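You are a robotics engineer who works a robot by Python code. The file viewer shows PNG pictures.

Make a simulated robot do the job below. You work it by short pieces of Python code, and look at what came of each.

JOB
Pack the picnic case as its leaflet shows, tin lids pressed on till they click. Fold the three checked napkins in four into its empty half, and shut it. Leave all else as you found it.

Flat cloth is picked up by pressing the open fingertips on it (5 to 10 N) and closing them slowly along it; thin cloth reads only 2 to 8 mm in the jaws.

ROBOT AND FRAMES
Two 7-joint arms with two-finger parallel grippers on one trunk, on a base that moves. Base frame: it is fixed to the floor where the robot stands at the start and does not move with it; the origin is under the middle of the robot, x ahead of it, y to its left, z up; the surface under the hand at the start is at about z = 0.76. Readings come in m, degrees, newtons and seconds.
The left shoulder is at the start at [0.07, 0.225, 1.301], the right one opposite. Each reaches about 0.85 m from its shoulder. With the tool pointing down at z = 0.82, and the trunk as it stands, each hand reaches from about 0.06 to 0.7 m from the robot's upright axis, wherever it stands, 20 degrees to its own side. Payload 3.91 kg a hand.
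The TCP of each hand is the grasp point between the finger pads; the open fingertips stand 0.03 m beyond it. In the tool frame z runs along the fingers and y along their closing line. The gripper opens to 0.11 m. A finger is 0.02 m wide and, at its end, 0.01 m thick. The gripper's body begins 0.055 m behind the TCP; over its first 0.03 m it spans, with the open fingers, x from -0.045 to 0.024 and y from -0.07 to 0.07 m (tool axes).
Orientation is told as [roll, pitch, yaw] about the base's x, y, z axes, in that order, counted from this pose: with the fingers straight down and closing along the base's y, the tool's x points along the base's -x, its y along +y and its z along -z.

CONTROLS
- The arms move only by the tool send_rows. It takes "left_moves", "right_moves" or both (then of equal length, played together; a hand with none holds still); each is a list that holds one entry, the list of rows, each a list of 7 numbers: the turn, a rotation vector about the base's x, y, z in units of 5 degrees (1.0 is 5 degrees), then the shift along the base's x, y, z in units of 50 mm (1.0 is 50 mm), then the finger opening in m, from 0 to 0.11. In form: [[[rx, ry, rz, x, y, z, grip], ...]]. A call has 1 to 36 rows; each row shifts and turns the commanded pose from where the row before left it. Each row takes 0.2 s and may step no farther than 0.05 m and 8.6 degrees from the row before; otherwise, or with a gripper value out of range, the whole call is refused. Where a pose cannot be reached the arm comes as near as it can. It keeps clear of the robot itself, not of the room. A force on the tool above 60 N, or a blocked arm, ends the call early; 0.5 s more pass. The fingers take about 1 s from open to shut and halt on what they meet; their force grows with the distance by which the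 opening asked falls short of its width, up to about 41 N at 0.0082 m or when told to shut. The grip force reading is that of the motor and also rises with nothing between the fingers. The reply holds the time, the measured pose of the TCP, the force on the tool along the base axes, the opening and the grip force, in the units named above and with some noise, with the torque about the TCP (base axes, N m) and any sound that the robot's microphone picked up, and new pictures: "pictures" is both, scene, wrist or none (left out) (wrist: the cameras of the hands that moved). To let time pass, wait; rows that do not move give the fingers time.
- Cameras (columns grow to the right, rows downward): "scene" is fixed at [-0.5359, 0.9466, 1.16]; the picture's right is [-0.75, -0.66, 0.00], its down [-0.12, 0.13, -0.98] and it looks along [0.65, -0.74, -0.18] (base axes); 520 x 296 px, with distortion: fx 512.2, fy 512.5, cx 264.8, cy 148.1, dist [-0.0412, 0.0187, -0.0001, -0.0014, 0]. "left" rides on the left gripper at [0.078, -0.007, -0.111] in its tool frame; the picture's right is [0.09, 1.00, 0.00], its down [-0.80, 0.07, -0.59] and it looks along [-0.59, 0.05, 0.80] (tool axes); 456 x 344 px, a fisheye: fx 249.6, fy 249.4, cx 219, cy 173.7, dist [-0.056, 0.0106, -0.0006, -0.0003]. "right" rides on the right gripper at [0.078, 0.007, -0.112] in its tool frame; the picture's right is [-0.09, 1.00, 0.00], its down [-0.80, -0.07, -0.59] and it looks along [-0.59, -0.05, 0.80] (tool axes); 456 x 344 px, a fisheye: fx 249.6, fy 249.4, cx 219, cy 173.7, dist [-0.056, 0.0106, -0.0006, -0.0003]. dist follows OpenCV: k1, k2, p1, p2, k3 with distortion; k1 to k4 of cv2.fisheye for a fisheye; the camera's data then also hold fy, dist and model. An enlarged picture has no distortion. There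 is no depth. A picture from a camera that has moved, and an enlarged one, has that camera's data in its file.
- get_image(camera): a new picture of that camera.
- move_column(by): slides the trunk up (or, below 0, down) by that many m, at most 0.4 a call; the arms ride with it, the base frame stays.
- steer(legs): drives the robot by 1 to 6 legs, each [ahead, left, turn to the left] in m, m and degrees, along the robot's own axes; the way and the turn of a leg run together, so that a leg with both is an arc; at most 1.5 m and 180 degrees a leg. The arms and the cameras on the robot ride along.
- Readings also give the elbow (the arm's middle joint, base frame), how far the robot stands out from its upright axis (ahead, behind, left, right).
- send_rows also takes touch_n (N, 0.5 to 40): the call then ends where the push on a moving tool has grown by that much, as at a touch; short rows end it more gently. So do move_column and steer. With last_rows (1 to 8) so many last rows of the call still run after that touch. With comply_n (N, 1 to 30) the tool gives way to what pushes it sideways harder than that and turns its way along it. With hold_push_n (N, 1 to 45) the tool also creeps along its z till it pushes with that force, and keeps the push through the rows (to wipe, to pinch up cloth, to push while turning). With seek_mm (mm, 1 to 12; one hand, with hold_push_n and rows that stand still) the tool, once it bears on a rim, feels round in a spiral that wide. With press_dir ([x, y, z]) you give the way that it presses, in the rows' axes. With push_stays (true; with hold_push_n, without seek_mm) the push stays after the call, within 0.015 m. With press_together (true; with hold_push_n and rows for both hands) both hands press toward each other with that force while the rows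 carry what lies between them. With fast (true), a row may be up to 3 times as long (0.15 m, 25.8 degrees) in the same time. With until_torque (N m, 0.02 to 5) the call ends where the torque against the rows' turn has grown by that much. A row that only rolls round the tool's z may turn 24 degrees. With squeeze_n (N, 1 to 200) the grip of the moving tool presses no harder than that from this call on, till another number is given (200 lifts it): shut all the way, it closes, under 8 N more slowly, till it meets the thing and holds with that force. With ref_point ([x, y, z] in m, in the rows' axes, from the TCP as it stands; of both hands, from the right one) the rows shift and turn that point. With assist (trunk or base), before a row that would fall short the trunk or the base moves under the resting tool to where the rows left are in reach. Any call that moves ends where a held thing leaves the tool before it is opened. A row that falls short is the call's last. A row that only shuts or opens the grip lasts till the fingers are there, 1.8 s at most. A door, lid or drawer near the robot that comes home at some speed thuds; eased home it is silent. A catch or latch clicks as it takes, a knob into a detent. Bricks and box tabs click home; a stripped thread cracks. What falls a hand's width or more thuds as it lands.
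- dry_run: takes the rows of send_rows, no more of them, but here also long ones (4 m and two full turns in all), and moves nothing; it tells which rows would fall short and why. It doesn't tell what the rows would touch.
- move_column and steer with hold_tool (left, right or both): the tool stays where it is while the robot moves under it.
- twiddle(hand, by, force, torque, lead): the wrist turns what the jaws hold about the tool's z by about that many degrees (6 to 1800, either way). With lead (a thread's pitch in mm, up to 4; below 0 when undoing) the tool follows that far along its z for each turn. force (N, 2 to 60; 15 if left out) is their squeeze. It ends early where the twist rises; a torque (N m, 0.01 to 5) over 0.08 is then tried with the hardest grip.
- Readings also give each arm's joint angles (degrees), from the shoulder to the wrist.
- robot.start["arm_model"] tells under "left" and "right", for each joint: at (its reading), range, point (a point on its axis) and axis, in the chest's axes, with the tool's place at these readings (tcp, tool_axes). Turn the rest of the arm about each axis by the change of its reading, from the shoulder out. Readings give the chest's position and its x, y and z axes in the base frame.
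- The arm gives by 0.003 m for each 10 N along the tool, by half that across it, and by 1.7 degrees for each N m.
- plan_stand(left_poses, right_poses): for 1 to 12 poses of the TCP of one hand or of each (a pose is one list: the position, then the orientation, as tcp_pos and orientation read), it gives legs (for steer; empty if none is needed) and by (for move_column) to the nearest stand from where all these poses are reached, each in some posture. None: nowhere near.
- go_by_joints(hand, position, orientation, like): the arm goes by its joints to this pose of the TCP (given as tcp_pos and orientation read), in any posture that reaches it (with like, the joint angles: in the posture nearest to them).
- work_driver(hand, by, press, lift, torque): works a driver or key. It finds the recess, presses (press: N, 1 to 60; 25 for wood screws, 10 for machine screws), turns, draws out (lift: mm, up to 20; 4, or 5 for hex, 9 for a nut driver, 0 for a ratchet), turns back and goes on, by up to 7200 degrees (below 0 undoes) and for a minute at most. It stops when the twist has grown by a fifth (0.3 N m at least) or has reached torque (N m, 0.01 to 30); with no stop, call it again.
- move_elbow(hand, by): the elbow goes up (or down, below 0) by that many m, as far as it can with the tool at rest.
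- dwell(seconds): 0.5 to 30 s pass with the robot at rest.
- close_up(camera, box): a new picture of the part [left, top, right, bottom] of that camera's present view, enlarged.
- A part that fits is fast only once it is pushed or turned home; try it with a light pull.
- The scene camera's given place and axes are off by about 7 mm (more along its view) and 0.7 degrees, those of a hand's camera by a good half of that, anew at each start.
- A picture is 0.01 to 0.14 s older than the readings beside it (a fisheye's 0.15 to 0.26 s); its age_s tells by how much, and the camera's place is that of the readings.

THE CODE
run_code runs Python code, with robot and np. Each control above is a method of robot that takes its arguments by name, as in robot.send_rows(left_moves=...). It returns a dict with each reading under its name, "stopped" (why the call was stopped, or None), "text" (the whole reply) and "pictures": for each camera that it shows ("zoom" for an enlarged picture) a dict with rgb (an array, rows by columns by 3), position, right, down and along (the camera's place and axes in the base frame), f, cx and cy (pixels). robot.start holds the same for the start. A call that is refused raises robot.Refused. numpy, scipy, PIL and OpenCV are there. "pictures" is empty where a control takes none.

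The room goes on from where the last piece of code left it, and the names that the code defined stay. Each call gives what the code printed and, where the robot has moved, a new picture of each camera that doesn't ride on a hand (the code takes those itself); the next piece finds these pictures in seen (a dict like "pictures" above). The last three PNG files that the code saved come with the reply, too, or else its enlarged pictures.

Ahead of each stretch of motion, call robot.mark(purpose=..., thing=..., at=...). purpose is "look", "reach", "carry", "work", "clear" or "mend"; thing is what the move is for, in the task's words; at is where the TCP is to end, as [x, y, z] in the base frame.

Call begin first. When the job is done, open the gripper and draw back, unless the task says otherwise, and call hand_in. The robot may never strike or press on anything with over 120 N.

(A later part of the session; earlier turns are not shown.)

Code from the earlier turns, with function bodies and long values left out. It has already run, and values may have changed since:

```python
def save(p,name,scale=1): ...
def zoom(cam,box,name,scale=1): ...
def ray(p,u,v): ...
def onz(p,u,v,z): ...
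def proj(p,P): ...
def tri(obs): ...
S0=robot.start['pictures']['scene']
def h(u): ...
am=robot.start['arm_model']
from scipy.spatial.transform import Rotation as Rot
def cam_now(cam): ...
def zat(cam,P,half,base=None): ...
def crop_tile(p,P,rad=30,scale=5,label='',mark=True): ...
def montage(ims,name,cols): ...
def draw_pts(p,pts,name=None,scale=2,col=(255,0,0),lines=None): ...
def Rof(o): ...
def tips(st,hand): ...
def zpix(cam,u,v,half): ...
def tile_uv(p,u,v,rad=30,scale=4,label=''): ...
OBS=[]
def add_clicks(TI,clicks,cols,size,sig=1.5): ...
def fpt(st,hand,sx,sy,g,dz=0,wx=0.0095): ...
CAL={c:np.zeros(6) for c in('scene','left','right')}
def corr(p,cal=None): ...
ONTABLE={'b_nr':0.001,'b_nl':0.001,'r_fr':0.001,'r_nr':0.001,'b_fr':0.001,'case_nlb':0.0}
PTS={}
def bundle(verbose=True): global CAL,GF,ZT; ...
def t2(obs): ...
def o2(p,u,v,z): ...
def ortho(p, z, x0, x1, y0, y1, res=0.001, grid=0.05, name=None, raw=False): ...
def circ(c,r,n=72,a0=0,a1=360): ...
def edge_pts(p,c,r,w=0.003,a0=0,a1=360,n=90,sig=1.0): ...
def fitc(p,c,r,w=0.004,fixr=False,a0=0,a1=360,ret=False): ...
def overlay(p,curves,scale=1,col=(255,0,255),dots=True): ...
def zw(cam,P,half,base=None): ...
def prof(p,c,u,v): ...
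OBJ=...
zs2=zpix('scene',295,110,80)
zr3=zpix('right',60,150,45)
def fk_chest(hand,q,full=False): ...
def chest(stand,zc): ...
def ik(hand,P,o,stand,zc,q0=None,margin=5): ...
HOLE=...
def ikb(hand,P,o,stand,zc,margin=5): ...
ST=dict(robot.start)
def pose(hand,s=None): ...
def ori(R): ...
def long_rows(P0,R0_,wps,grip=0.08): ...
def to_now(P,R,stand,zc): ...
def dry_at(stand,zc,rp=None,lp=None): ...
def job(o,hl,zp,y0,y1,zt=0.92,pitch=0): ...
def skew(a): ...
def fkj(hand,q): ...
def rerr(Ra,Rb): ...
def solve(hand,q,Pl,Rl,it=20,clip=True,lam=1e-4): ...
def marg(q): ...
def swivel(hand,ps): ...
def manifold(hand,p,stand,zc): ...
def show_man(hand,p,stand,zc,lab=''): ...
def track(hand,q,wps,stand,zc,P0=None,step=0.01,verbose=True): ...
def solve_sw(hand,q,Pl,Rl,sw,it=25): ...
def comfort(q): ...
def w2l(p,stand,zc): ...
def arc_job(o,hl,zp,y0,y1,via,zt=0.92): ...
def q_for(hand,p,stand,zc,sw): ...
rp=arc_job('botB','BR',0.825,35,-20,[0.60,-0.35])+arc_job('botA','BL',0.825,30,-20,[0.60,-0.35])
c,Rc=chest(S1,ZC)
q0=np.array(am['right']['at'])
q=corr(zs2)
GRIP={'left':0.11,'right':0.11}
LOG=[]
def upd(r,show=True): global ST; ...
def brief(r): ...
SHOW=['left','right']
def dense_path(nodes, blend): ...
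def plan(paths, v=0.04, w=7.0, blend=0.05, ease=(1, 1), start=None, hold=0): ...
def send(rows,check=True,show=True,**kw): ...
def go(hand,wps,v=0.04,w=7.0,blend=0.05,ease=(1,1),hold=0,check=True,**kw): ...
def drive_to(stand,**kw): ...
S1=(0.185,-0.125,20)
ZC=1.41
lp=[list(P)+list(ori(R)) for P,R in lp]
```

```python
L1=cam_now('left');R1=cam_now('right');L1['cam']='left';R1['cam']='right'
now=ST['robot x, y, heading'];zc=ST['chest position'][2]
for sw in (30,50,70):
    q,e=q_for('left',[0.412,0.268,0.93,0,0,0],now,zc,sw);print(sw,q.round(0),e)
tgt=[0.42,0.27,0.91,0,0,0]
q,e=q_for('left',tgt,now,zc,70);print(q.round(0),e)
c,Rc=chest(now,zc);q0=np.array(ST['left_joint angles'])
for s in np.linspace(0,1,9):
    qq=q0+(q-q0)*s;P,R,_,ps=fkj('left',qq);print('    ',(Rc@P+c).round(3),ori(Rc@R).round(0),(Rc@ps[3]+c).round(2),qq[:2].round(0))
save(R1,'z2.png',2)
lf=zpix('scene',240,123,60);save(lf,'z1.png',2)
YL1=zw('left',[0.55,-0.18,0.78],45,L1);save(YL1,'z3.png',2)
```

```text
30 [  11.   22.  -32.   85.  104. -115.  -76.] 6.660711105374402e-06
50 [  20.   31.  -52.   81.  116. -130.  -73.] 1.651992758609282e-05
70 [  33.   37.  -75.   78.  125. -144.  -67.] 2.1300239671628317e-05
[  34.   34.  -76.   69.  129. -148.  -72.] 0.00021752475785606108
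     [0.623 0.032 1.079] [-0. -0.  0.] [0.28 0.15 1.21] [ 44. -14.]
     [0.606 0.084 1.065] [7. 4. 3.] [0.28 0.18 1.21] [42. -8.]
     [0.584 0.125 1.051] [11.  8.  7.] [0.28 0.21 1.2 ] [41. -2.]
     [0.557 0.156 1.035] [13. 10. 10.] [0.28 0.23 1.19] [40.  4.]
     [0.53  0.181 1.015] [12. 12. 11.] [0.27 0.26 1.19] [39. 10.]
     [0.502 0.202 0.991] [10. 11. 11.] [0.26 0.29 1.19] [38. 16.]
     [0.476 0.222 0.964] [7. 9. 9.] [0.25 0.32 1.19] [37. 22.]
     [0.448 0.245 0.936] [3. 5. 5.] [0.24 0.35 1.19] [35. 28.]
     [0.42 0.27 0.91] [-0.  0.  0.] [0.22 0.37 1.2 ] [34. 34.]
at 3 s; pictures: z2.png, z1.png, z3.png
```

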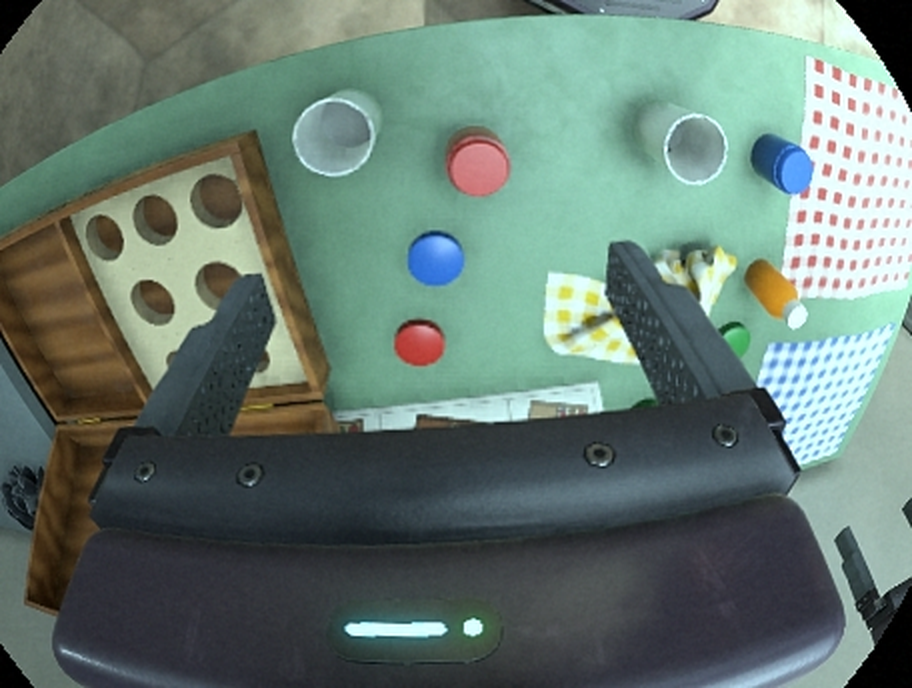

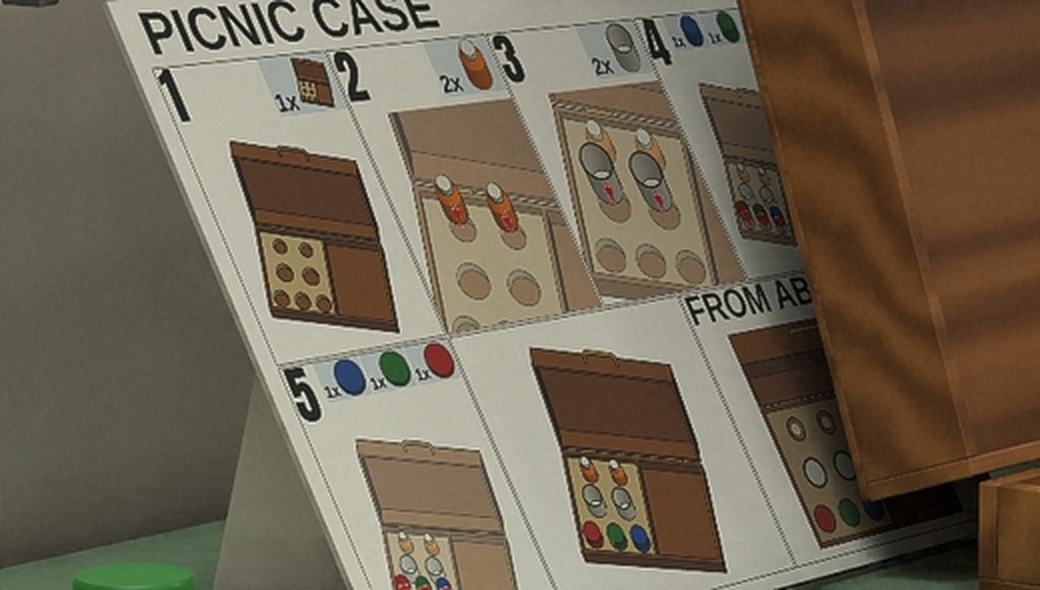

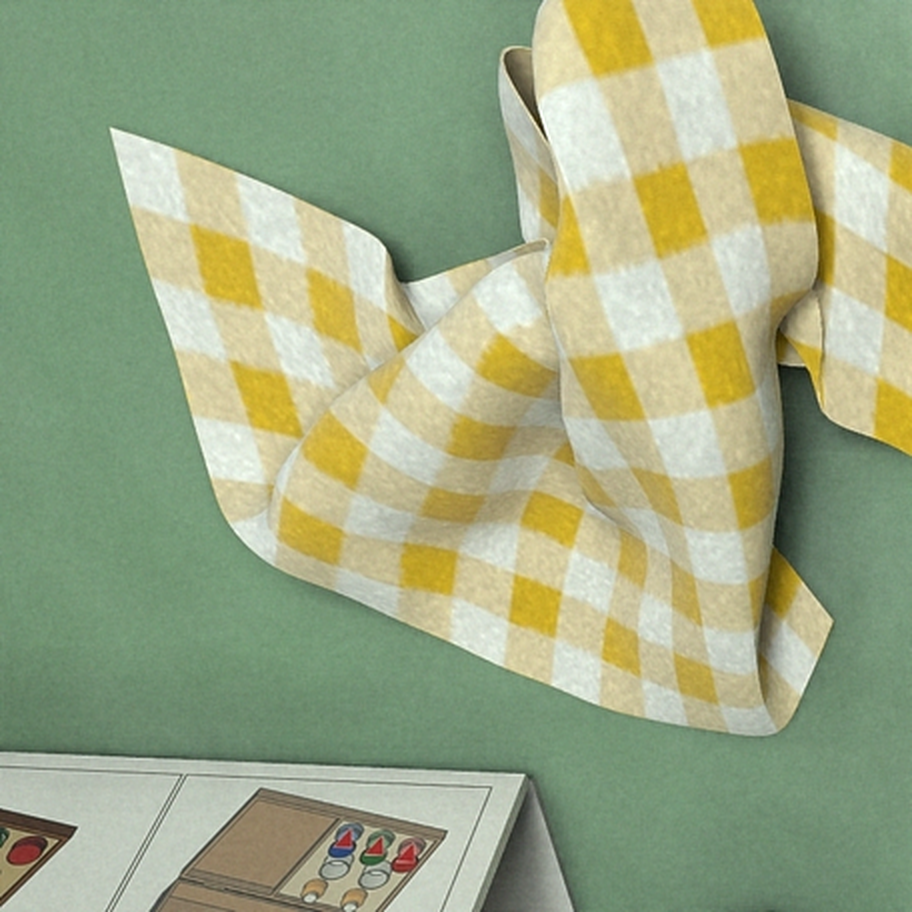

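```python
def q_for(hand,p,stand,zc,sw):
    c,Rc=chest(stand,zc);Pl=Rc.T@(np.array(p[:3])-c);Rl=Rc.T@Rof(p[3:])
    d=np.degrees(np.arctan2(Pl[1]+(0.222 if hand=='right' else -0.228),Pl[0]-0.065))*(1 if hand=='right' else -1)
    s=np.array([10,35,-40-d*0.5,80,-60,-45,60])
    q,e,ps=solve_sw(hand,s,Pl,Rl,sw,50);q[6]=(q[6]+180)%360-180
    return q,e
tgt=[0.42,0.27,0.91,0,0,0]
q,e=q_for('left',tgt,now,zc,70);print(q.round(0),e)
ok=marg(q).min()>2
for s in np.linspace(0,1,9):
    qq=q0+(q-q0)*s;P,R,_,ps=fkj('left',qq);Pw=Rc@P+c;print('    ',Pw.round(3),ori(Rc@R).round(0),(Rc@ps[3]+c).round(2),qq[:2].round(0))
    ok&=Pw[2]>0.86
if ok:
    robot.mark(purpose='clear',thing='left hand out of the way of the bottles',at=tgt[:3])
    upd(robot.go_by_joints(hand='left',position=tgt[:3],orientation=tgt[3:],like=[float(a) for a in q]))
```

```text
[ 23.  43. -40.  86. -79. -41. 108.] 0.00013063562626279993
     [0.623 0.032 1.079] [-0. -0.  0.] [0.28 0.15 1.21] [ 44. -14.]
     [0.645 0.078 1.062] [ 4. -9.  3.] [0.28 0.18 1.2 ] [41. -6.]
     [0.657 0.115 1.047] [  6. -17.   3.] [0.27 0.22 1.19] [39.  1.]
     [0.655 0.144 1.03 ] [  6. -22.   3.] [0.26 0.26 1.18] [36.  8.]
     [0.639 0.167 1.008] [  5. -25.   1.] [0.25 0.29 1.18] [34. 15.]
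     [0.607 0.187 0.982] [  4. -23.  -1.] [0.23 0.33 1.18] [31. 22.]
     [0.56  0.209 0.953] [  2. -19.  -1.] [0.21 0.36 1.18] [28. 29.]
     [0.496 0.236 0.927] [  0. -11.  -1.] [0.19 0.39 1.19] [26. 36.]
     [0.42 0.27 0.91] [ 0. -0. -0.] [0.17 0.42 1.21] [23. 43.]
t=6.0 stop=None
  left: [0.4204, 0.2694, 0.9102] [0.0, 0.1, -0.1] F[0.4, 0.0, -1.4] T[0.09, 0.11, -0.13] open 0.11 gf 0.2 q[23, 44, -39, 87, -80, -41, 108]
  right: [0.3389, -0.3843, 1.0839] [0.1, 0.1, 0.0] F[-0.3, 0.8, -0.8] T[-0.08, -0.12, -0.1] open 0.11 gf 0.1 q[-24, 95, 8, 122, -74, -4, 122] base [0.0001, -0.0035, 0.1] zc 1.4107 ['stops so far: 1']
at 6 s; pictures: scene
```

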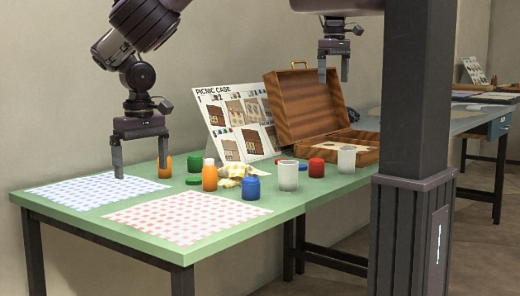

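```python
CIRC={n:(np.array(HOLE[n]+[0.79]),r) for n,r in dict(FL=.0272,FM=.0272,FR=.0272,ML=.0292,MR=.0292,BL=.0232,BR=.0232).items()}
CIRC.update({n:(np.array(OBJ[n]+[z]),r) for n,z,r in (('lidG',.774,.0263),('lidB',.774,.0263),('lidR',.774,.0263),('botA',.85,.0135),('botB',.85,.0135))})
def obs_circle(n,cam='right',base=None,p=None,w=0.004,add=True,minin=0.55):
    c,r=CIRC[n]
    if n in PTS: c=PTS[n]
    if p is None:
        base=base if base is not None else cam_now(cam);base['cam']=cam
        uv=proj(corr(base),circ(c,r+0.008));half=max(12,(uv.max(0)-uv.min(0)).max()/2*1.05)
        p=zw(cam,c,min(half,150),base)
    try: c2,r2,fr=fitc(p,c,r,w)
    except Exception as e: print(n,'fail');return None
    print(n,c2,round(r2,4),round(fr,2),'d',((c2-c)*1000).round(1))
    if add and fr>minin:
        u,v=proj(corr(p),c2)[0];OBS.append((p,n,u,v,1.0))
    return p,c2,r2,fr
zr3['cam']='right'
for n in('FL','FM','FR','MR'): obs_circle(n,p=zr3)
for n in('FL','FM','FR','MR','ML','lidB','lidR','botB'): obs_circle(n,base=R1)
for n in('lidG','botA'): obs_circle(n,'left',base=L1)
robot.mark(purpose='reach',thing='bottle',at=OBJ['botB']+[0.825])
drive_to(S1)
```

```text
FL [ 0.3767 -0.5882  0.79  ] 0.0272 0.82 d [ 0.  -0.2  0. ]
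FM [ 0.3808 -0.6618  0.79  ] 0.0272 0.98 d [-0.  0.  0.]
FR [ 0.3848 -0.7355  0.79  ] 0.0271 0.94 d [-0.1  0.   0. ]
MR [ 0.4708 -0.7025  0.79  ] 0.0292 0.88 d [-0. -0.  0.]
FL [ 0.3769 -0.5879  0.79  ] 0.0272 1.0 d [0.2 0.1 0. ]
FM [ 0.3809 -0.6616  0.79  ] 0.0272 1.0 d [0.1 0.2 0. ]
FR [ 0.385  -0.7352  0.79  ] 0.0272 1.0 d [0.1 0.3 0. ]
MR [ 0.471  -0.7023  0.79  ] 0.0292 1.0 d [0.2 0.2 0. ]
ML [ 0.466  -0.6107  0.79  ] 0.0293 0.73 d [0.3 0.3 0. ]
lidB [ 0.4732 -0.3967  0.774 ] 0.0263 1.0 d [0.3 0.2 0. ]
lidR [ 0.5696 -0.4233  0.774 ] 0.0263 1.0 d [ 3.6 -1.3  0. ]
botB [ 0.5151 -0.0267  0.85  ] 0.0136 0.98 d [0.5 0.8 0. ]
lidG fail
botA fail
t=8.3 stop=None
  left: [0.4877, 0.2737, 0.9101] [0.1, 0.2, 19.4] F[0.3, -0.1, -0.6] T[0.07, 0.27, -0.01] open 0.11 gf 0.0 q[23, 44, -39, 87, -80, -41, 108]
  right: [0.6297, -0.3696, 1.0835] [0.1, 0.2, 19.5] F[-0.8, -0.3, -0.1] T[-0.07, 0.05, -0.13] open 0.11 gf 0.1 q[-24, 94, 8, 122, -75, -4, 122] base [0.1808, -0.12, 19.4] zc 1.4106 ['stops so far: 1']
at 8 s; pictures: scene, 094_zoom.png, 095_zoom.png, 096_zoom.png
```

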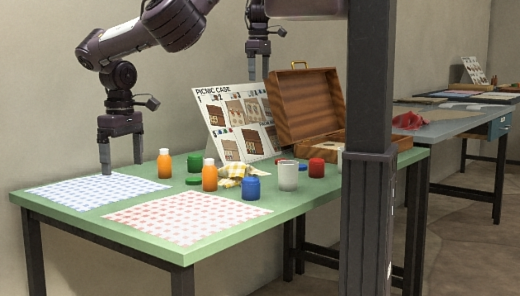

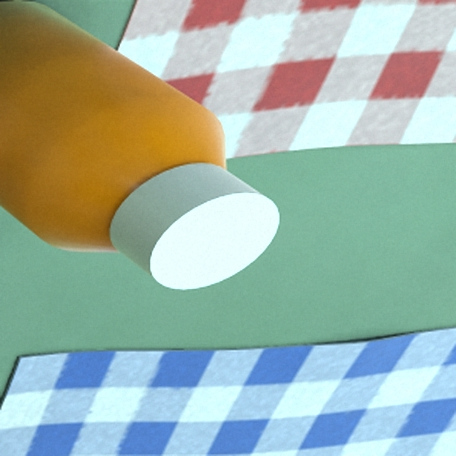

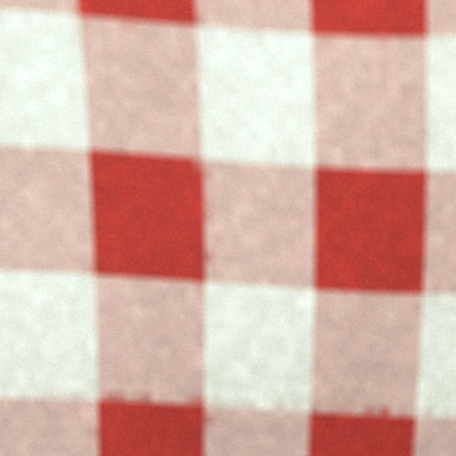

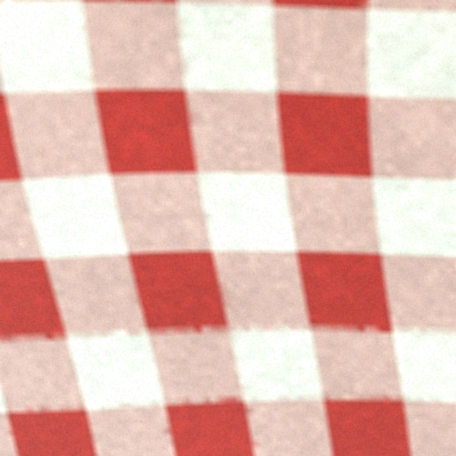

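```python
R2=cam_now('right');R2['cam']='right';save(R2,'z1.png',2)
OBJ['lidR']=[0.5696,-0.4233];CIRC['lidR']=(np.array(OBJ['lidR']+[.774]),.0263)
for n in('BL','BR','lidR','lidG','botA','botB'): obs_circle(n,base=R2)
L2=cam_now('left');L2['cam']='left';save(L2,'z2.png',2)
```

```text
BL [ 0.5541 -0.6054  0.79  ] 0.0233 1.0 d [0.1 0.6 0. ]
BR [ 0.5592 -0.6969  0.79  ] 0.0234 1.0 d [0.2 1.1 0. ]
lidR [ 0.5705 -0.4226  0.774 ] 0.0264 1.0 d [0.9 0.7 0. ]
lidG [ 0.6057 -0.0465  0.774 ] 0.0264 0.99 d [-0.1  0.3  0. ]
botA [ 0.7291 -0.0328  0.85  ] 0.0135 0.76 d [0.3 1.4 0. ]
botB [ 0.5147 -0.0258  0.85  ] 0.0135 0.97 d [0.1 1.7 0. ]
at 8 s; pictures: z1.png, z2.png
```

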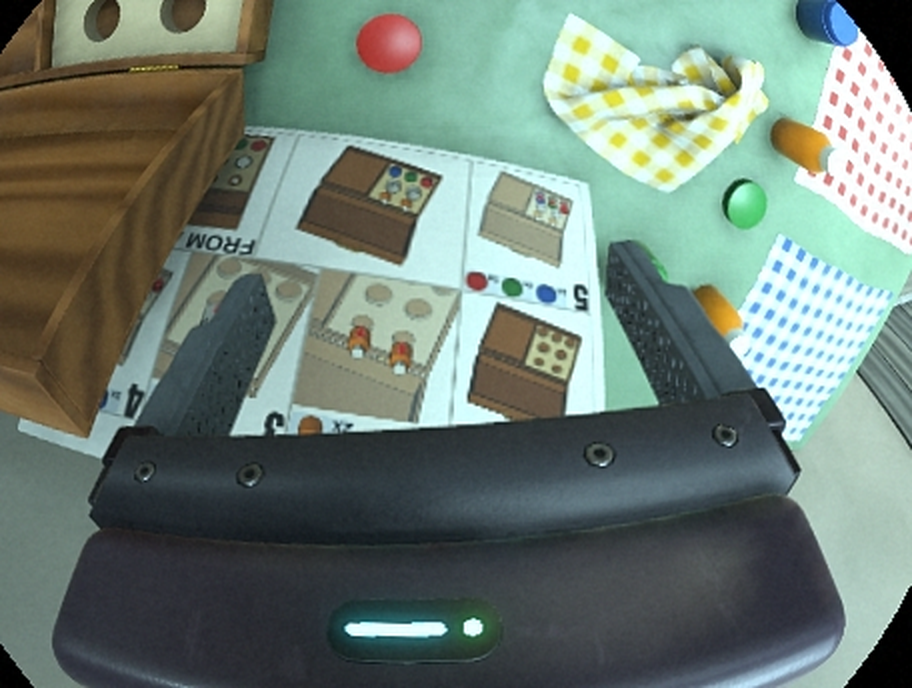

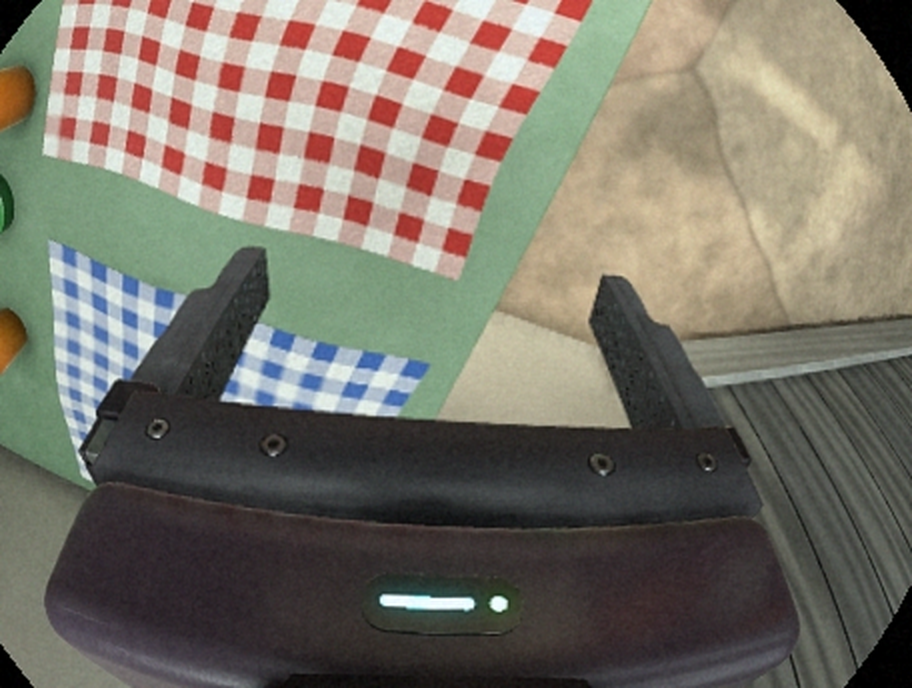

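```python
YR2=zw('right',[0.55,-0.18,0.78],62,R2);save(YR2,'z2.png',2)
HOLE['BL']=[0.5540,-0.6056];HOLE['BR']=[0.5591,-0.6971]
SHOW=['right']
now=ST['robot x, y, heading'];zc=ST['chest position'][2]
tgt=[0.5148,-0.0268,0.905,0,0,30]
q,e=q_for('right',tgt,now,zc,72);print(q.round(0),e)
c,Rc=chest(now,zc);q0=np.array(ST['right_joint angles']);ok=marg(q).min()>2
for s in np.linspace(0,1,9):
    qq=q0+(q-q0)*s;P,R,_,ps=fkj('right',qq);Pw=Rc@P+c;print('    ',Pw.round(3),ori(Rc@R).round(0),(Rc@ps[3]+c).round(2),qq[:2].round(0))
    ok&=Pw[2]>0.895
if ok:
    upd(robot.go_by_joints(hand='right',position=tgt[:3],orientation=tgt[3:],like=[float(a) for a in q]))
    R3=cam_now('right');R3['cam']='right';save(R3,'z1.png',2)
    for n in('lidG','botB'): obs_circle(n,base=R3)
```

```text
[ 46.  19. -84.  88. -77. -40. 141.] 2.828669904160576e-05
     [ 0.625 -0.368  1.087] [-0. -0. 19.] [ 0.45 -0.58  1.43] [-24.  94.]
     [ 0.615 -0.369  1.047] [ 3.  1. 10.] [ 0.43 -0.58  1.38] [-15.  85.]
     [ 0.6   -0.346  1.003] [7. 4. 4.] [ 0.43 -0.58  1.33] [-6. 76.]
     [ 0.582 -0.301  0.963] [9. 7. 2.] [ 0.43 -0.55  1.28] [ 3. 66.]
     [ 0.563 -0.242  0.933] [11. 10.  3.] [ 0.45 -0.52  1.24] [11. 57.]
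     [ 0.544 -0.178  0.914] [11. 11.  8.] [ 0.47 -0.48  1.22] [20. 47.]
     [ 0.526 -0.118  0.905] [10. 10. 14.] [ 0.5  -0.43  1.2 ] [29. 38.]
     [ 0.515 -0.067  0.903] [ 6.  6. 21.] [ 0.52 -0.37  1.2 ] [37. 29.]
     [ 0.515 -0.027  0.905] [-0.  0. 30.] [ 0.55 -0.31  1.21] [46. 19.]
t=11.6 stop=None
  right: [0.5149, -0.0259, 0.9043] [0.2, 0.0, 30.3] F[0.5, -0.1, 1.9] T[-0.08, 0.1, -0.18] open 0.11 gf 0.0 q[48, 19, -86, 89, -76, -39, 143] base [0.1806, -0.12, 19.4] zc 1.4109 ['stops so far: 1']
lidG [ 0.6066 -0.0457  0.774 ] 0.0264 1.0 d [0.8 1.1 0. ]
botB [ 0.5155 -0.0266  0.85  ] 0.0136 0.91 d [0.9 0.9 0. ]
at 12 s; pictures: scene, z2.png, z1.png
```

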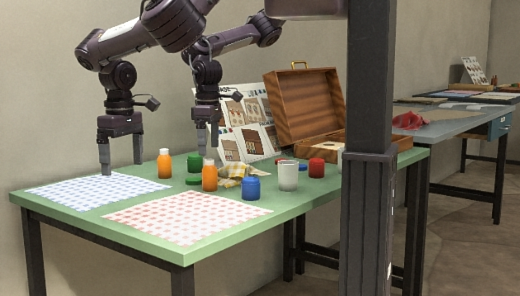

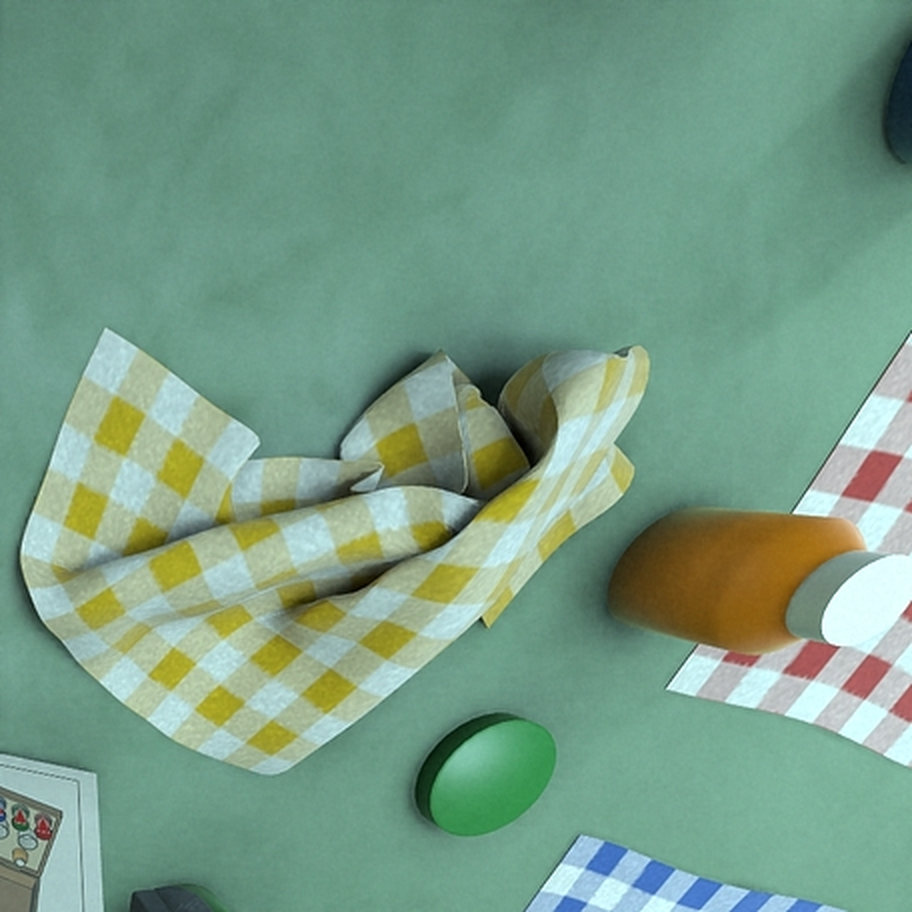

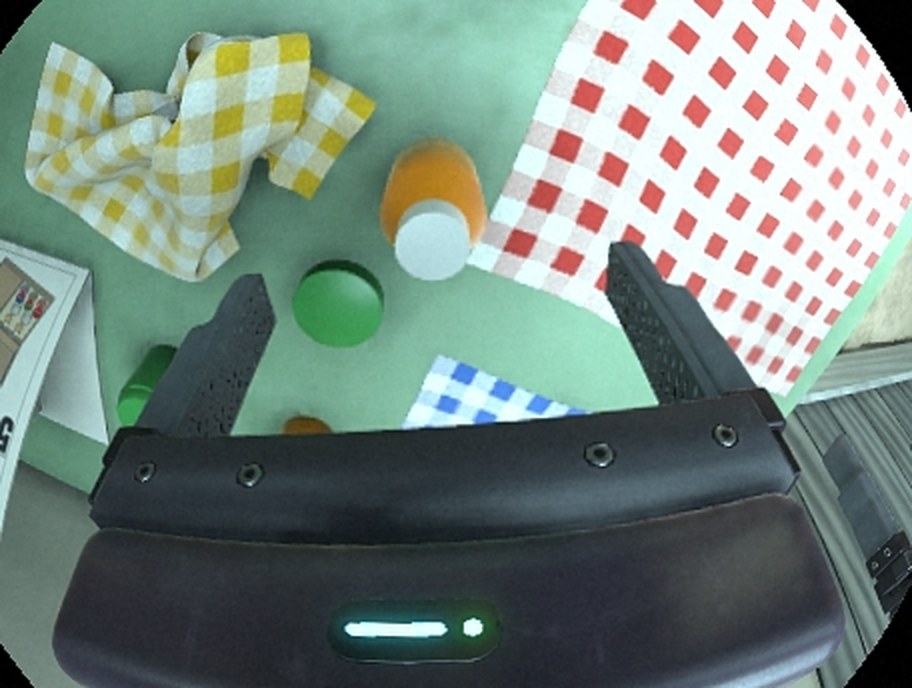

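```python
YR3=zw('right',[0.55,-0.17,0.78],75,R3)
bundle()
c,r,fr=fitc(zw('right',[0.5155,-0.0266,0.85],30,R3),[0.5155,-0.0266,0.85],0.0135);print(c,r,fr)
def grip(hand,g=0.0,n=1,**kw):
    return send({hand:[[0,0,0,0,0,0,g]]*n},check=False,**kw)
def down_grip(hand,p,g_open,sq,g_close=0.0,v=0.03):
    rows=plan({hand:[list(p)+[g_open]]},v=v)
    n=len(rows[hand])
    for i in range(n): rows[hand][i][6]=g_open
    rows[hand]+=[[0,0,0,0,0,0,g_close]]
    return send(rows,squeeze_n=sq)
down_grip('right',[c[0],c[1],0.825,0,0,30],0.075,20)
R4=cam_now('right');R4['cam']='right';save(R4,'z1.png',2)
```

```text
scene [-0.82  0.45  0.16] [-0.1 -0.5  7.8] sd [0.14 0.13 0.08] [3.7 3.8 2.2]
left [ 0.21  0.13 -0.18] [ 1.4  0.3 -1.5] sd [0.2  0.18 0.1 ] [0.6 0.8 1.1]
right [-0.15 -0.    0.48] [ 0.2 -0.   4.4] sd [0.11 0.1  0.07] [0.4 0.6 1.1]
zt 0.7600974148305607 0.001161112775764543 g,dz [ 0.0006 -0.0002]
big []
[[0.1, 0.4], [-0.1, 0.3], [0.1, 0.1], [0.2, 0.2], [0.4, -0.2], [-0.7, -0.4], [-0.2, 0.6], [0.1, 0.0], [0.2, 0.0], [-0.3, -0.5], [-0.2, 0.2], [0.2, -0.3], [-0.0, 0.5], [-0.0, -0.0]]
BL [ 0.5538 -0.6129  0.775 ]
BR [ 0.5593 -0.727   0.7497]
FL [ 0.3761 -0.5862  0.7918]
FM [ 0.3804 -0.6599  0.7911]
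FR [ 0.3844 -0.7331  0.7911]
ML [ 0.4278 -0.5662  0.8653]
MR [ 0.4703 -0.7008  0.7906]
b_fr [0.9246 0.0302 0.7611]
b_nl [0.6048 0.3247 0.7608]
b_nr [0.6191 0.0228 0.7616]
botA [ 0.6631 -0.1679  0.9802]
botB [ 0.5145 -0.027   0.8519]
case_nl [ 0.3227 -0.5439  0.8096]
case_nlb [ 0.3227 -0.544   0.7603]
lidB [ 0.4856 -0.3972  0.7492]
lidG [ 0.6055 -0.0458  0.7747]
lidR [ 0.5703 -0.4224  0.7729]
r_fl [0.5391 0.3128 0.7629]
r_fr [0.5538 0.0108 0.761 ]
r_nr [0.25   0.0032 0.7608]
y_c [ 0.5007 -0.286   0.7608]
[ 0.5154 -0.0266  0.85  ] 0.01355990340671951 0.9
t=14.9 stop=None
  right: [0.5164, -0.0263, 0.8252] [-0.5, 0.1, 29.9] F[-1.2, 1.4, -0.5] T[-0.17, -0.21, -0.27] open 0.0434 gf 13.6 q[43, 16, -90, 75, -61, -39, 129] base [0.1806, -0.12, 19.4] zc 1.4109 ["right joints allow a turn about the tool's z of: [190.0, -340.0]", 'stops so far: 1']
at 15 s; pictures: scene, z1.png
```

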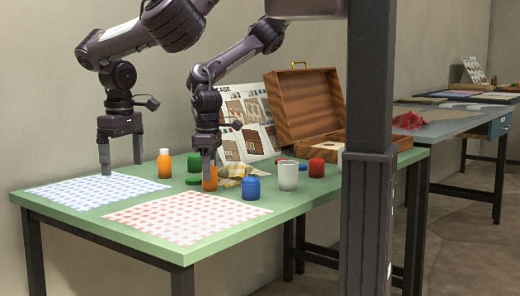

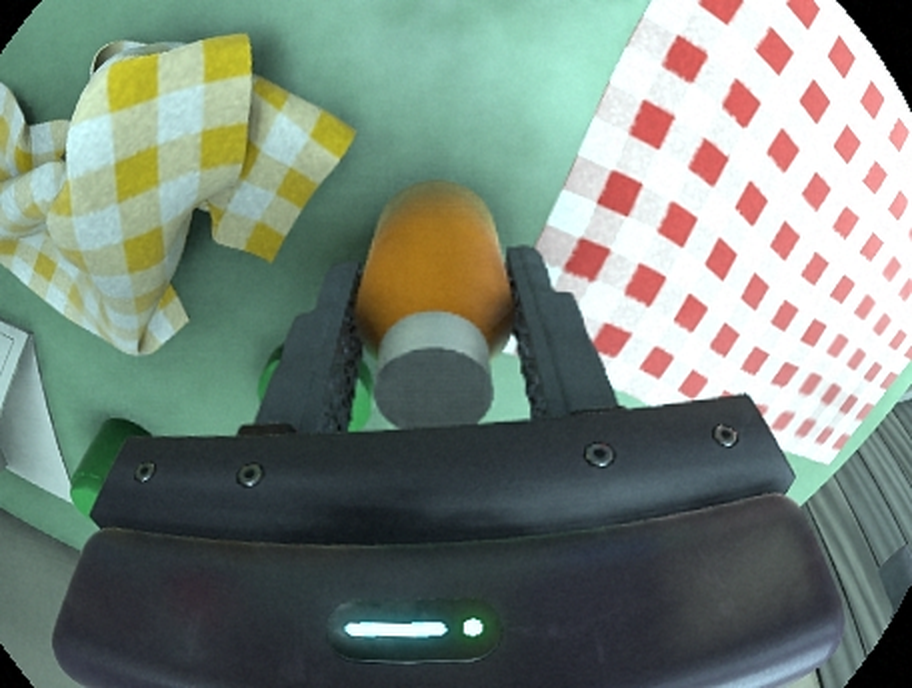

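```python
ONTABLE.update({n:0.031 for n in HOLE});ONTABLE.update(lidG=.014,lidB=.014,lidR=.014,botA=.09,botB=.09)
for n in CIRC: PTS[n]=CIRC[n][0].copy()
bundle(False);print(CAL['right'],ZT,{n:PTS[n] for n in HOLE})
HELD={}
def note_grasp(hand,cam_pic):
    HELD[hand]=dict(P=pose(hand)[0],R=pose(hand)[1],cam={k:cam_pic[k] for k in('position','right','down','along')})
def held_pic(hand,P,half):
    # zoom on the held thing, told in the frame in which it was gripped
    b=dict(cam_now(hand));b['cam']=hand;b.update(HELD[hand]['cam'])
    z=dict(zw(hand,P,half,b));z.update(HELD[hand]['cam']);return z
def held_to_world(hand,X):
    P,R=pose(hand);H=HELD[hand];return P+R@(H['R'].T@(np.array(X)-H['P']))
R4=cam_now('right');R4['cam']='right'
note_grasp('right',R4)
z=held_pic('right',[0.5154,-0.0266,0.82],75)
cc,r,fr=fitc(z,[0.5154,-0.0266,0.85],0.0135,0.003);print('cap',cc,r,fr)
ims=[overlay(z,[circ(cc,r,36),circ([cc[0],cc[1],0.762],0.022,36)])]
robot.mark(purpose='carry',thing='bottle',at=HOLE['BR']+[0.831])
P,_=pose('right')
go('right',[[P[0],P[1],0.925,0,0,30],[0.575,-0.3,0.925,0,0,15],[0.545,-0.56,0.925,0,0,0],HOLE['BR']+[0.92,0,0,-5],HOLE['BR']+[0.885,0,0,-5]],blend=[0,0.045,0.15,0.1,0.03,0])
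z=held_pic('right',[0.5154,-0.0266,0.82],75)
c2,r,fr=fitc(z,[0.5154,-0.0266,0.85],0.0135,0.003);print('cap',c2,r,fr)
ims.append(overlay(z,[circ(c2,r,36),circ([c2[0],c2[1],0.762],0.022,36)]))
R5=cam_now('right');R5['cam']='right'
o=obs_circle('BR',base=R5,add=False)
ims.append(overlay(o[0],[circ(o[1],o[2],36)]))
print('bottom',held_to_world('right',[c2[0],c2[1],0.76]))
montage(ims,'z1.png',3);save(R5,'z2.png',2)
```

```text
[-0.0038 -0.0009  0.0076  0.0004 -0.0002  0.0044] 0.7601243069602472 {'FL': array([ 0.3767, -0.5871,  0.7911]), 'FM': array([ 0.3808, -0.6605,  0.7911]), 'FR': array([ 0.3848, -0.7338,  0.7911]), 'ML': array([ 0.4657, -0.6098,  0.7911]), 'MR': array([ 0.4706, -0.7011,  0.7911]), 'BL': array([ 0.5543, -0.6044,  0.7911]), 'BR': array([ 0.5594, -0.6955,  0.7911])}
cap [ 0.5156 -0.0271  0.85  ] 0.013410491104898437 0.7333333333333333
t=19.9 stop=None
  right: [0.5592, -0.6985, 0.8851] [0.0, 0.0, -4.9] F[-1.9, 0.8, 0.0] T[-0.09, -0.14, -0.16] open 0.0432 gf 19.1 q[29, 90, -99, 69, -21, 20, 107] base [0.1807, -0.12, 19.4] zc 1.4115 ["right joints allow a turn about the tool's z of: [60.0, -280.0]", 'stops so far: 1']
cap [ 0.5155 -0.0271  0.85  ] 0.013413020994524872 0.7777777777777778
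BR [ 0.5578 -0.6984  0.7911] 0.0231 0.63 d [-1.6 -2.9  0. ]
bottom [ 0.5581 -0.6981  0.8199]
at 20 s; pictures: scene, z1.png, z2.png
```

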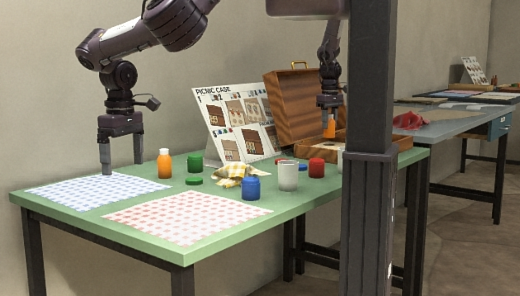

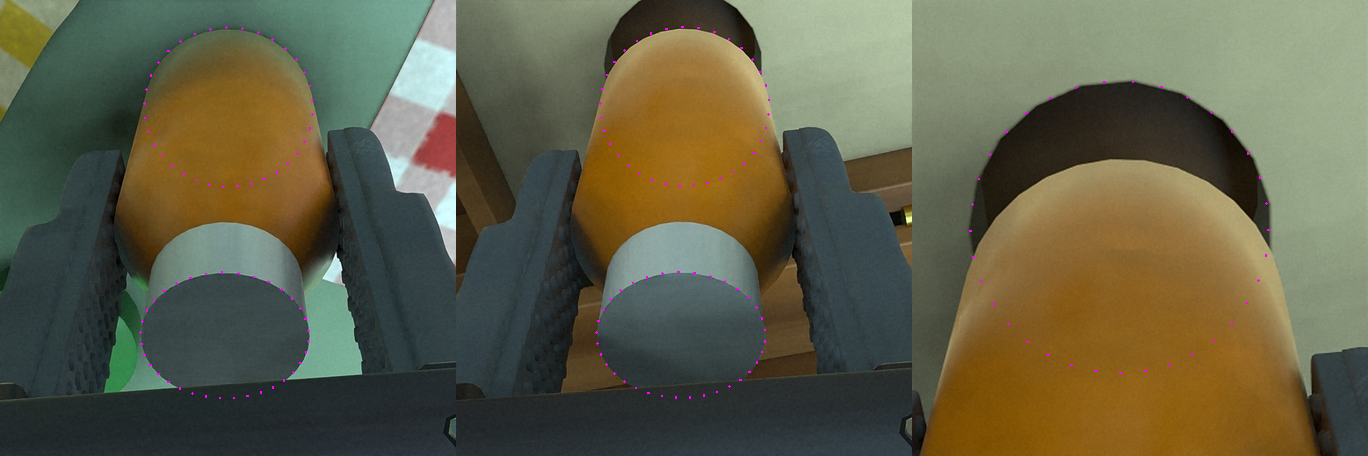

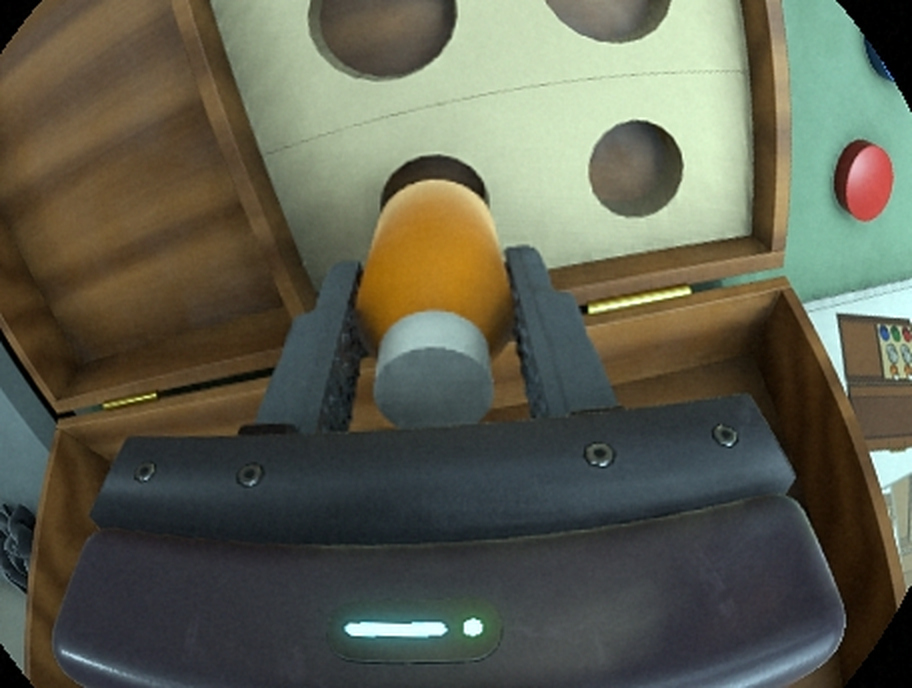

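```python
obs_circle('BL',base=R5,add=False)
def rel(hand,d,v=0.012,g=None,hold=0,**kw):
    d=np.array(d,float);n=max(1,int(np.ceil(np.linalg.norm(d)/v)));g=GRIP[hand] if g is None else g
    return send({hand:[[0,0,0]+[float(a) for a in d/n/0.05]+[g]]*n+[[0,0,0,0,0,0,g]]*hold},check=False,**kw)
rel('right',[-0.0002,-0.0002,-0.056],touch_n=8)
R6=cam_now('right');R6['cam']='right';save(R6,'z2.png',2)
print(held_to_world('right',[c2[0],c2[1],0.76]))
```

```text
BL [ 0.5529 -0.6073  0.7911] 0.0232 1.0 d [-1.4 -2.9  0. ]
t=22.8 stop=stopped in row 5 (right hand): the force on the tool changed by as much as was asked; the commanded pose now lies on the row's line, as far along as the tool got
  right: [0.5599, -0.6988, 0.8334] [0.1, 0.0, -4.9] F[-1.4, -0.8, 1.5] T[0.06, -0.28, -0.25] open 0.0432 gf 19.4 q[24, 79, -100, 57, -15, 22, 111] base [0.1806, -0.12, 19.4] zc 1.4114 ["right joints allow a turn about the tool's z of: [70.0, -300.0]", 'stops so far: 1', "stopped in row 5 (right hand): the force on the tool changed by as much as was asked; the commanded pose now lies on the row's line, as far along as the tool got"]
[ 0.5588 -0.6983  0.7682]
at 23 s; pictures: scene, z2.png
```

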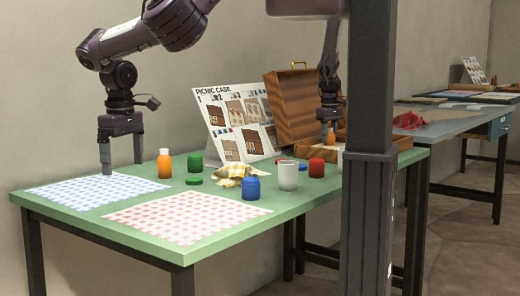

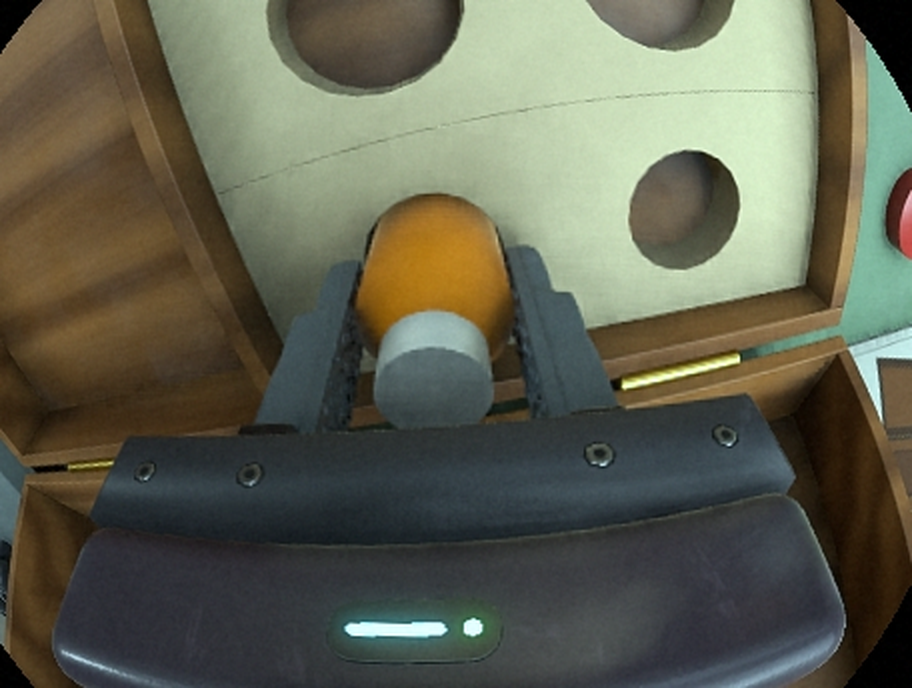

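```python
def release_go(hand,g,wps,mark=None,**kw):
    robot.mark(purpose='clear',thing=mark[0] if mark else 'thing',at=[float(a) for a in wps[0][:3]])
    grip(hand,g,show=False)
    if mark: robot.mark(purpose='reach',thing=mark[1],at=[float(a) for a in mark[2]])
    return go(hand,wps,**kw)
P,_=pose('right')
wps=[[P[0],P[1],0.92,0,0,-5,0.062],[0.545,-0.56,0.92,0,0,0,0.075],[0.59,-0.25,0.92,0,0,15],OBJ['botA']+[0.915,0,0,30],OBJ['botA']+[0.895,0,0,30]]
release_go('right',0.062,wps,('bottle','second bottle',OBJ['botA']+[0.825]),blend=[0,0.035,0.1,0.15,0.03,0])
R7=cam_now('right');R7['cam']='right';save(R7,'z1.png',2)
o=obs_circle('botA',base=R7);cA=o[1]
```

```text
t=29.5 stop=None
  right: [0.7285, -0.0335, 0.8948] [0.2, 0.0, 29.6] F[-0.2, 1.0, 0.8] T[-0.3, 0.04, 0.01] open 0.0741 gf 0.1 q[60, 12, -84, 46, -68, -20, 108] base [0.1806, -0.12, 19.4] zc 1.412 ["right joints allow a turn about the tool's z of: [180.0, -320.0]", 'stops so far: 1']
botA [ 0.7289 -0.0356  0.8501] 0.0134 0.96 d [-0.3 -3.4  0. ]
at 30 s; pictures: scene, z1.png
```

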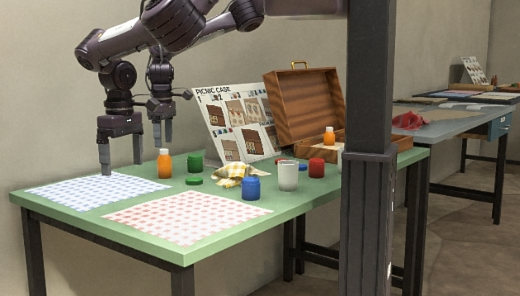

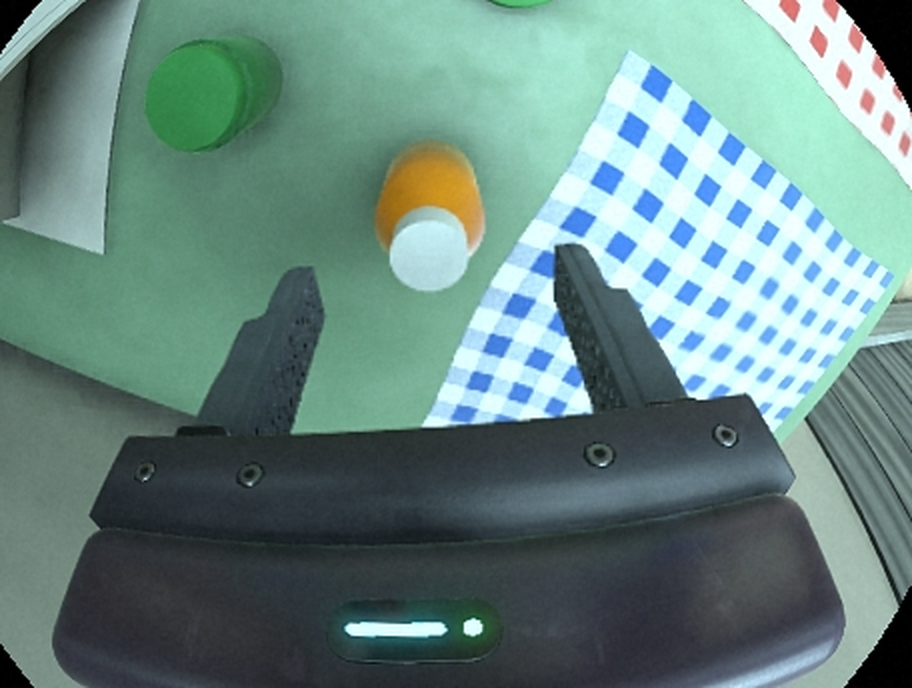

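```python
z=zw('right',OBJ['tinG']+[0.815],45,R7);print('tinG',fitc(z,OBJ['tinG']+[0.815],0.022,0.003))
down_grip('right',[cA[0],cA[1],0.825,0,0,30],0.075,20)
Rg=cam_now('right');Rg['cam']='right';note_grasp('right',Rg)
z=held_pic('right',[cA[0],cA[1],0.82],75)
cc,r,fr=fitc(z,[cA[0],cA[1],0.85],0.0135,0.003);print('cap',cc,r,fr)
assert 0.040<ST['right_opening']<0.047
HOLE['BL']=[0.5535,-0.6068]
robot.mark(purpose='carry',thing='second bottle',at=HOLE['BL']+[0.833])
P,_=pose('right')
go('right',[[P[0],P[1],0.92,0,0,30],[0.575,-0.25,0.92,0,0,15],[0.535,-0.52,0.92,0,0,0],HOLE['BL']+[0.915,0,0,-3],HOLE['BL']+[0.885,0,0,-3]],blend=[0,0.04,0.15,0.06,0.025,0])
z=held_pic('right',[cA[0],cA[1],0.82],75)
c2,r,fr=fitc(z,cc,0.0135,0.003);print('cap',c2,r,fr)
ims=[overlay(z,[circ(c2,r,36),circ([c2[0],c2[1],0.762],0.022,36)])]
R5=cam_now('right');R5['cam']='right'
o=obs_circle('BL',base=R5,add=False)
ims.append(overlay(o[0],[circ(o[1],o[2],36)]))
b=held_to_world('right',[c2[0],c2[1],0.76]);print('bottom',b,'shift',o[1]-b)
montage(ims,'z1.png',2);save(R5,'z2.png',2)
```

```text
tinG (array([ 0.71  , -0.1439,  0.815 ]), np.float64(0.02325950270700036), np.float64(0.5222222222222223))
t=32.8 stop=None
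  right: [0.73, -0.0349, 0.824] [0.0, 0.1, 30.1] F[-0.3, -0.7, 2.0] T[0.1, -0.06, -0.12] open 0.0432 gf 16.8 q[55, -2, -87, 16, -57, -13, 93] base [0.1806, -0.12, 19.4] zc 1.4121 ["right joints allow a turn about the tool's z of: [180.0, -310.0]", 'stops so far: 1']
cap [ 0.7302 -0.0349  0.85  ] 0.013401989886924358 0.7444444444444445
t=37.7 stop=None
  right: [0.5532, -0.6085, 0.8866] [0.0, -0.1, -2.9] F[-2.2, -0.3, 0.2] T[0.03, -0.32, -0.08] open 0.0432 gf 16.8 q[24, 93, -90, 87, -24, 5, 110] base [0.1806, -0.12, 19.4] zc 1.4118 ["right joints allow a turn about the tool's z of: [60.0, -280.0]", 'stops so far: 1']
cap [ 0.7302 -0.0349  0.85  ] 0.013427775883367321 0.7
BL [ 0.5545 -0.6059  0.7911] 0.0231 0.61 d [ 0.1 -1.5  0. ]
bottom [ 0.5535 -0.6086  0.8226] shift [ 0.0009  0.0027 -0.0315]
at 38 s; pictures: scene, z1.png, z2.png
```

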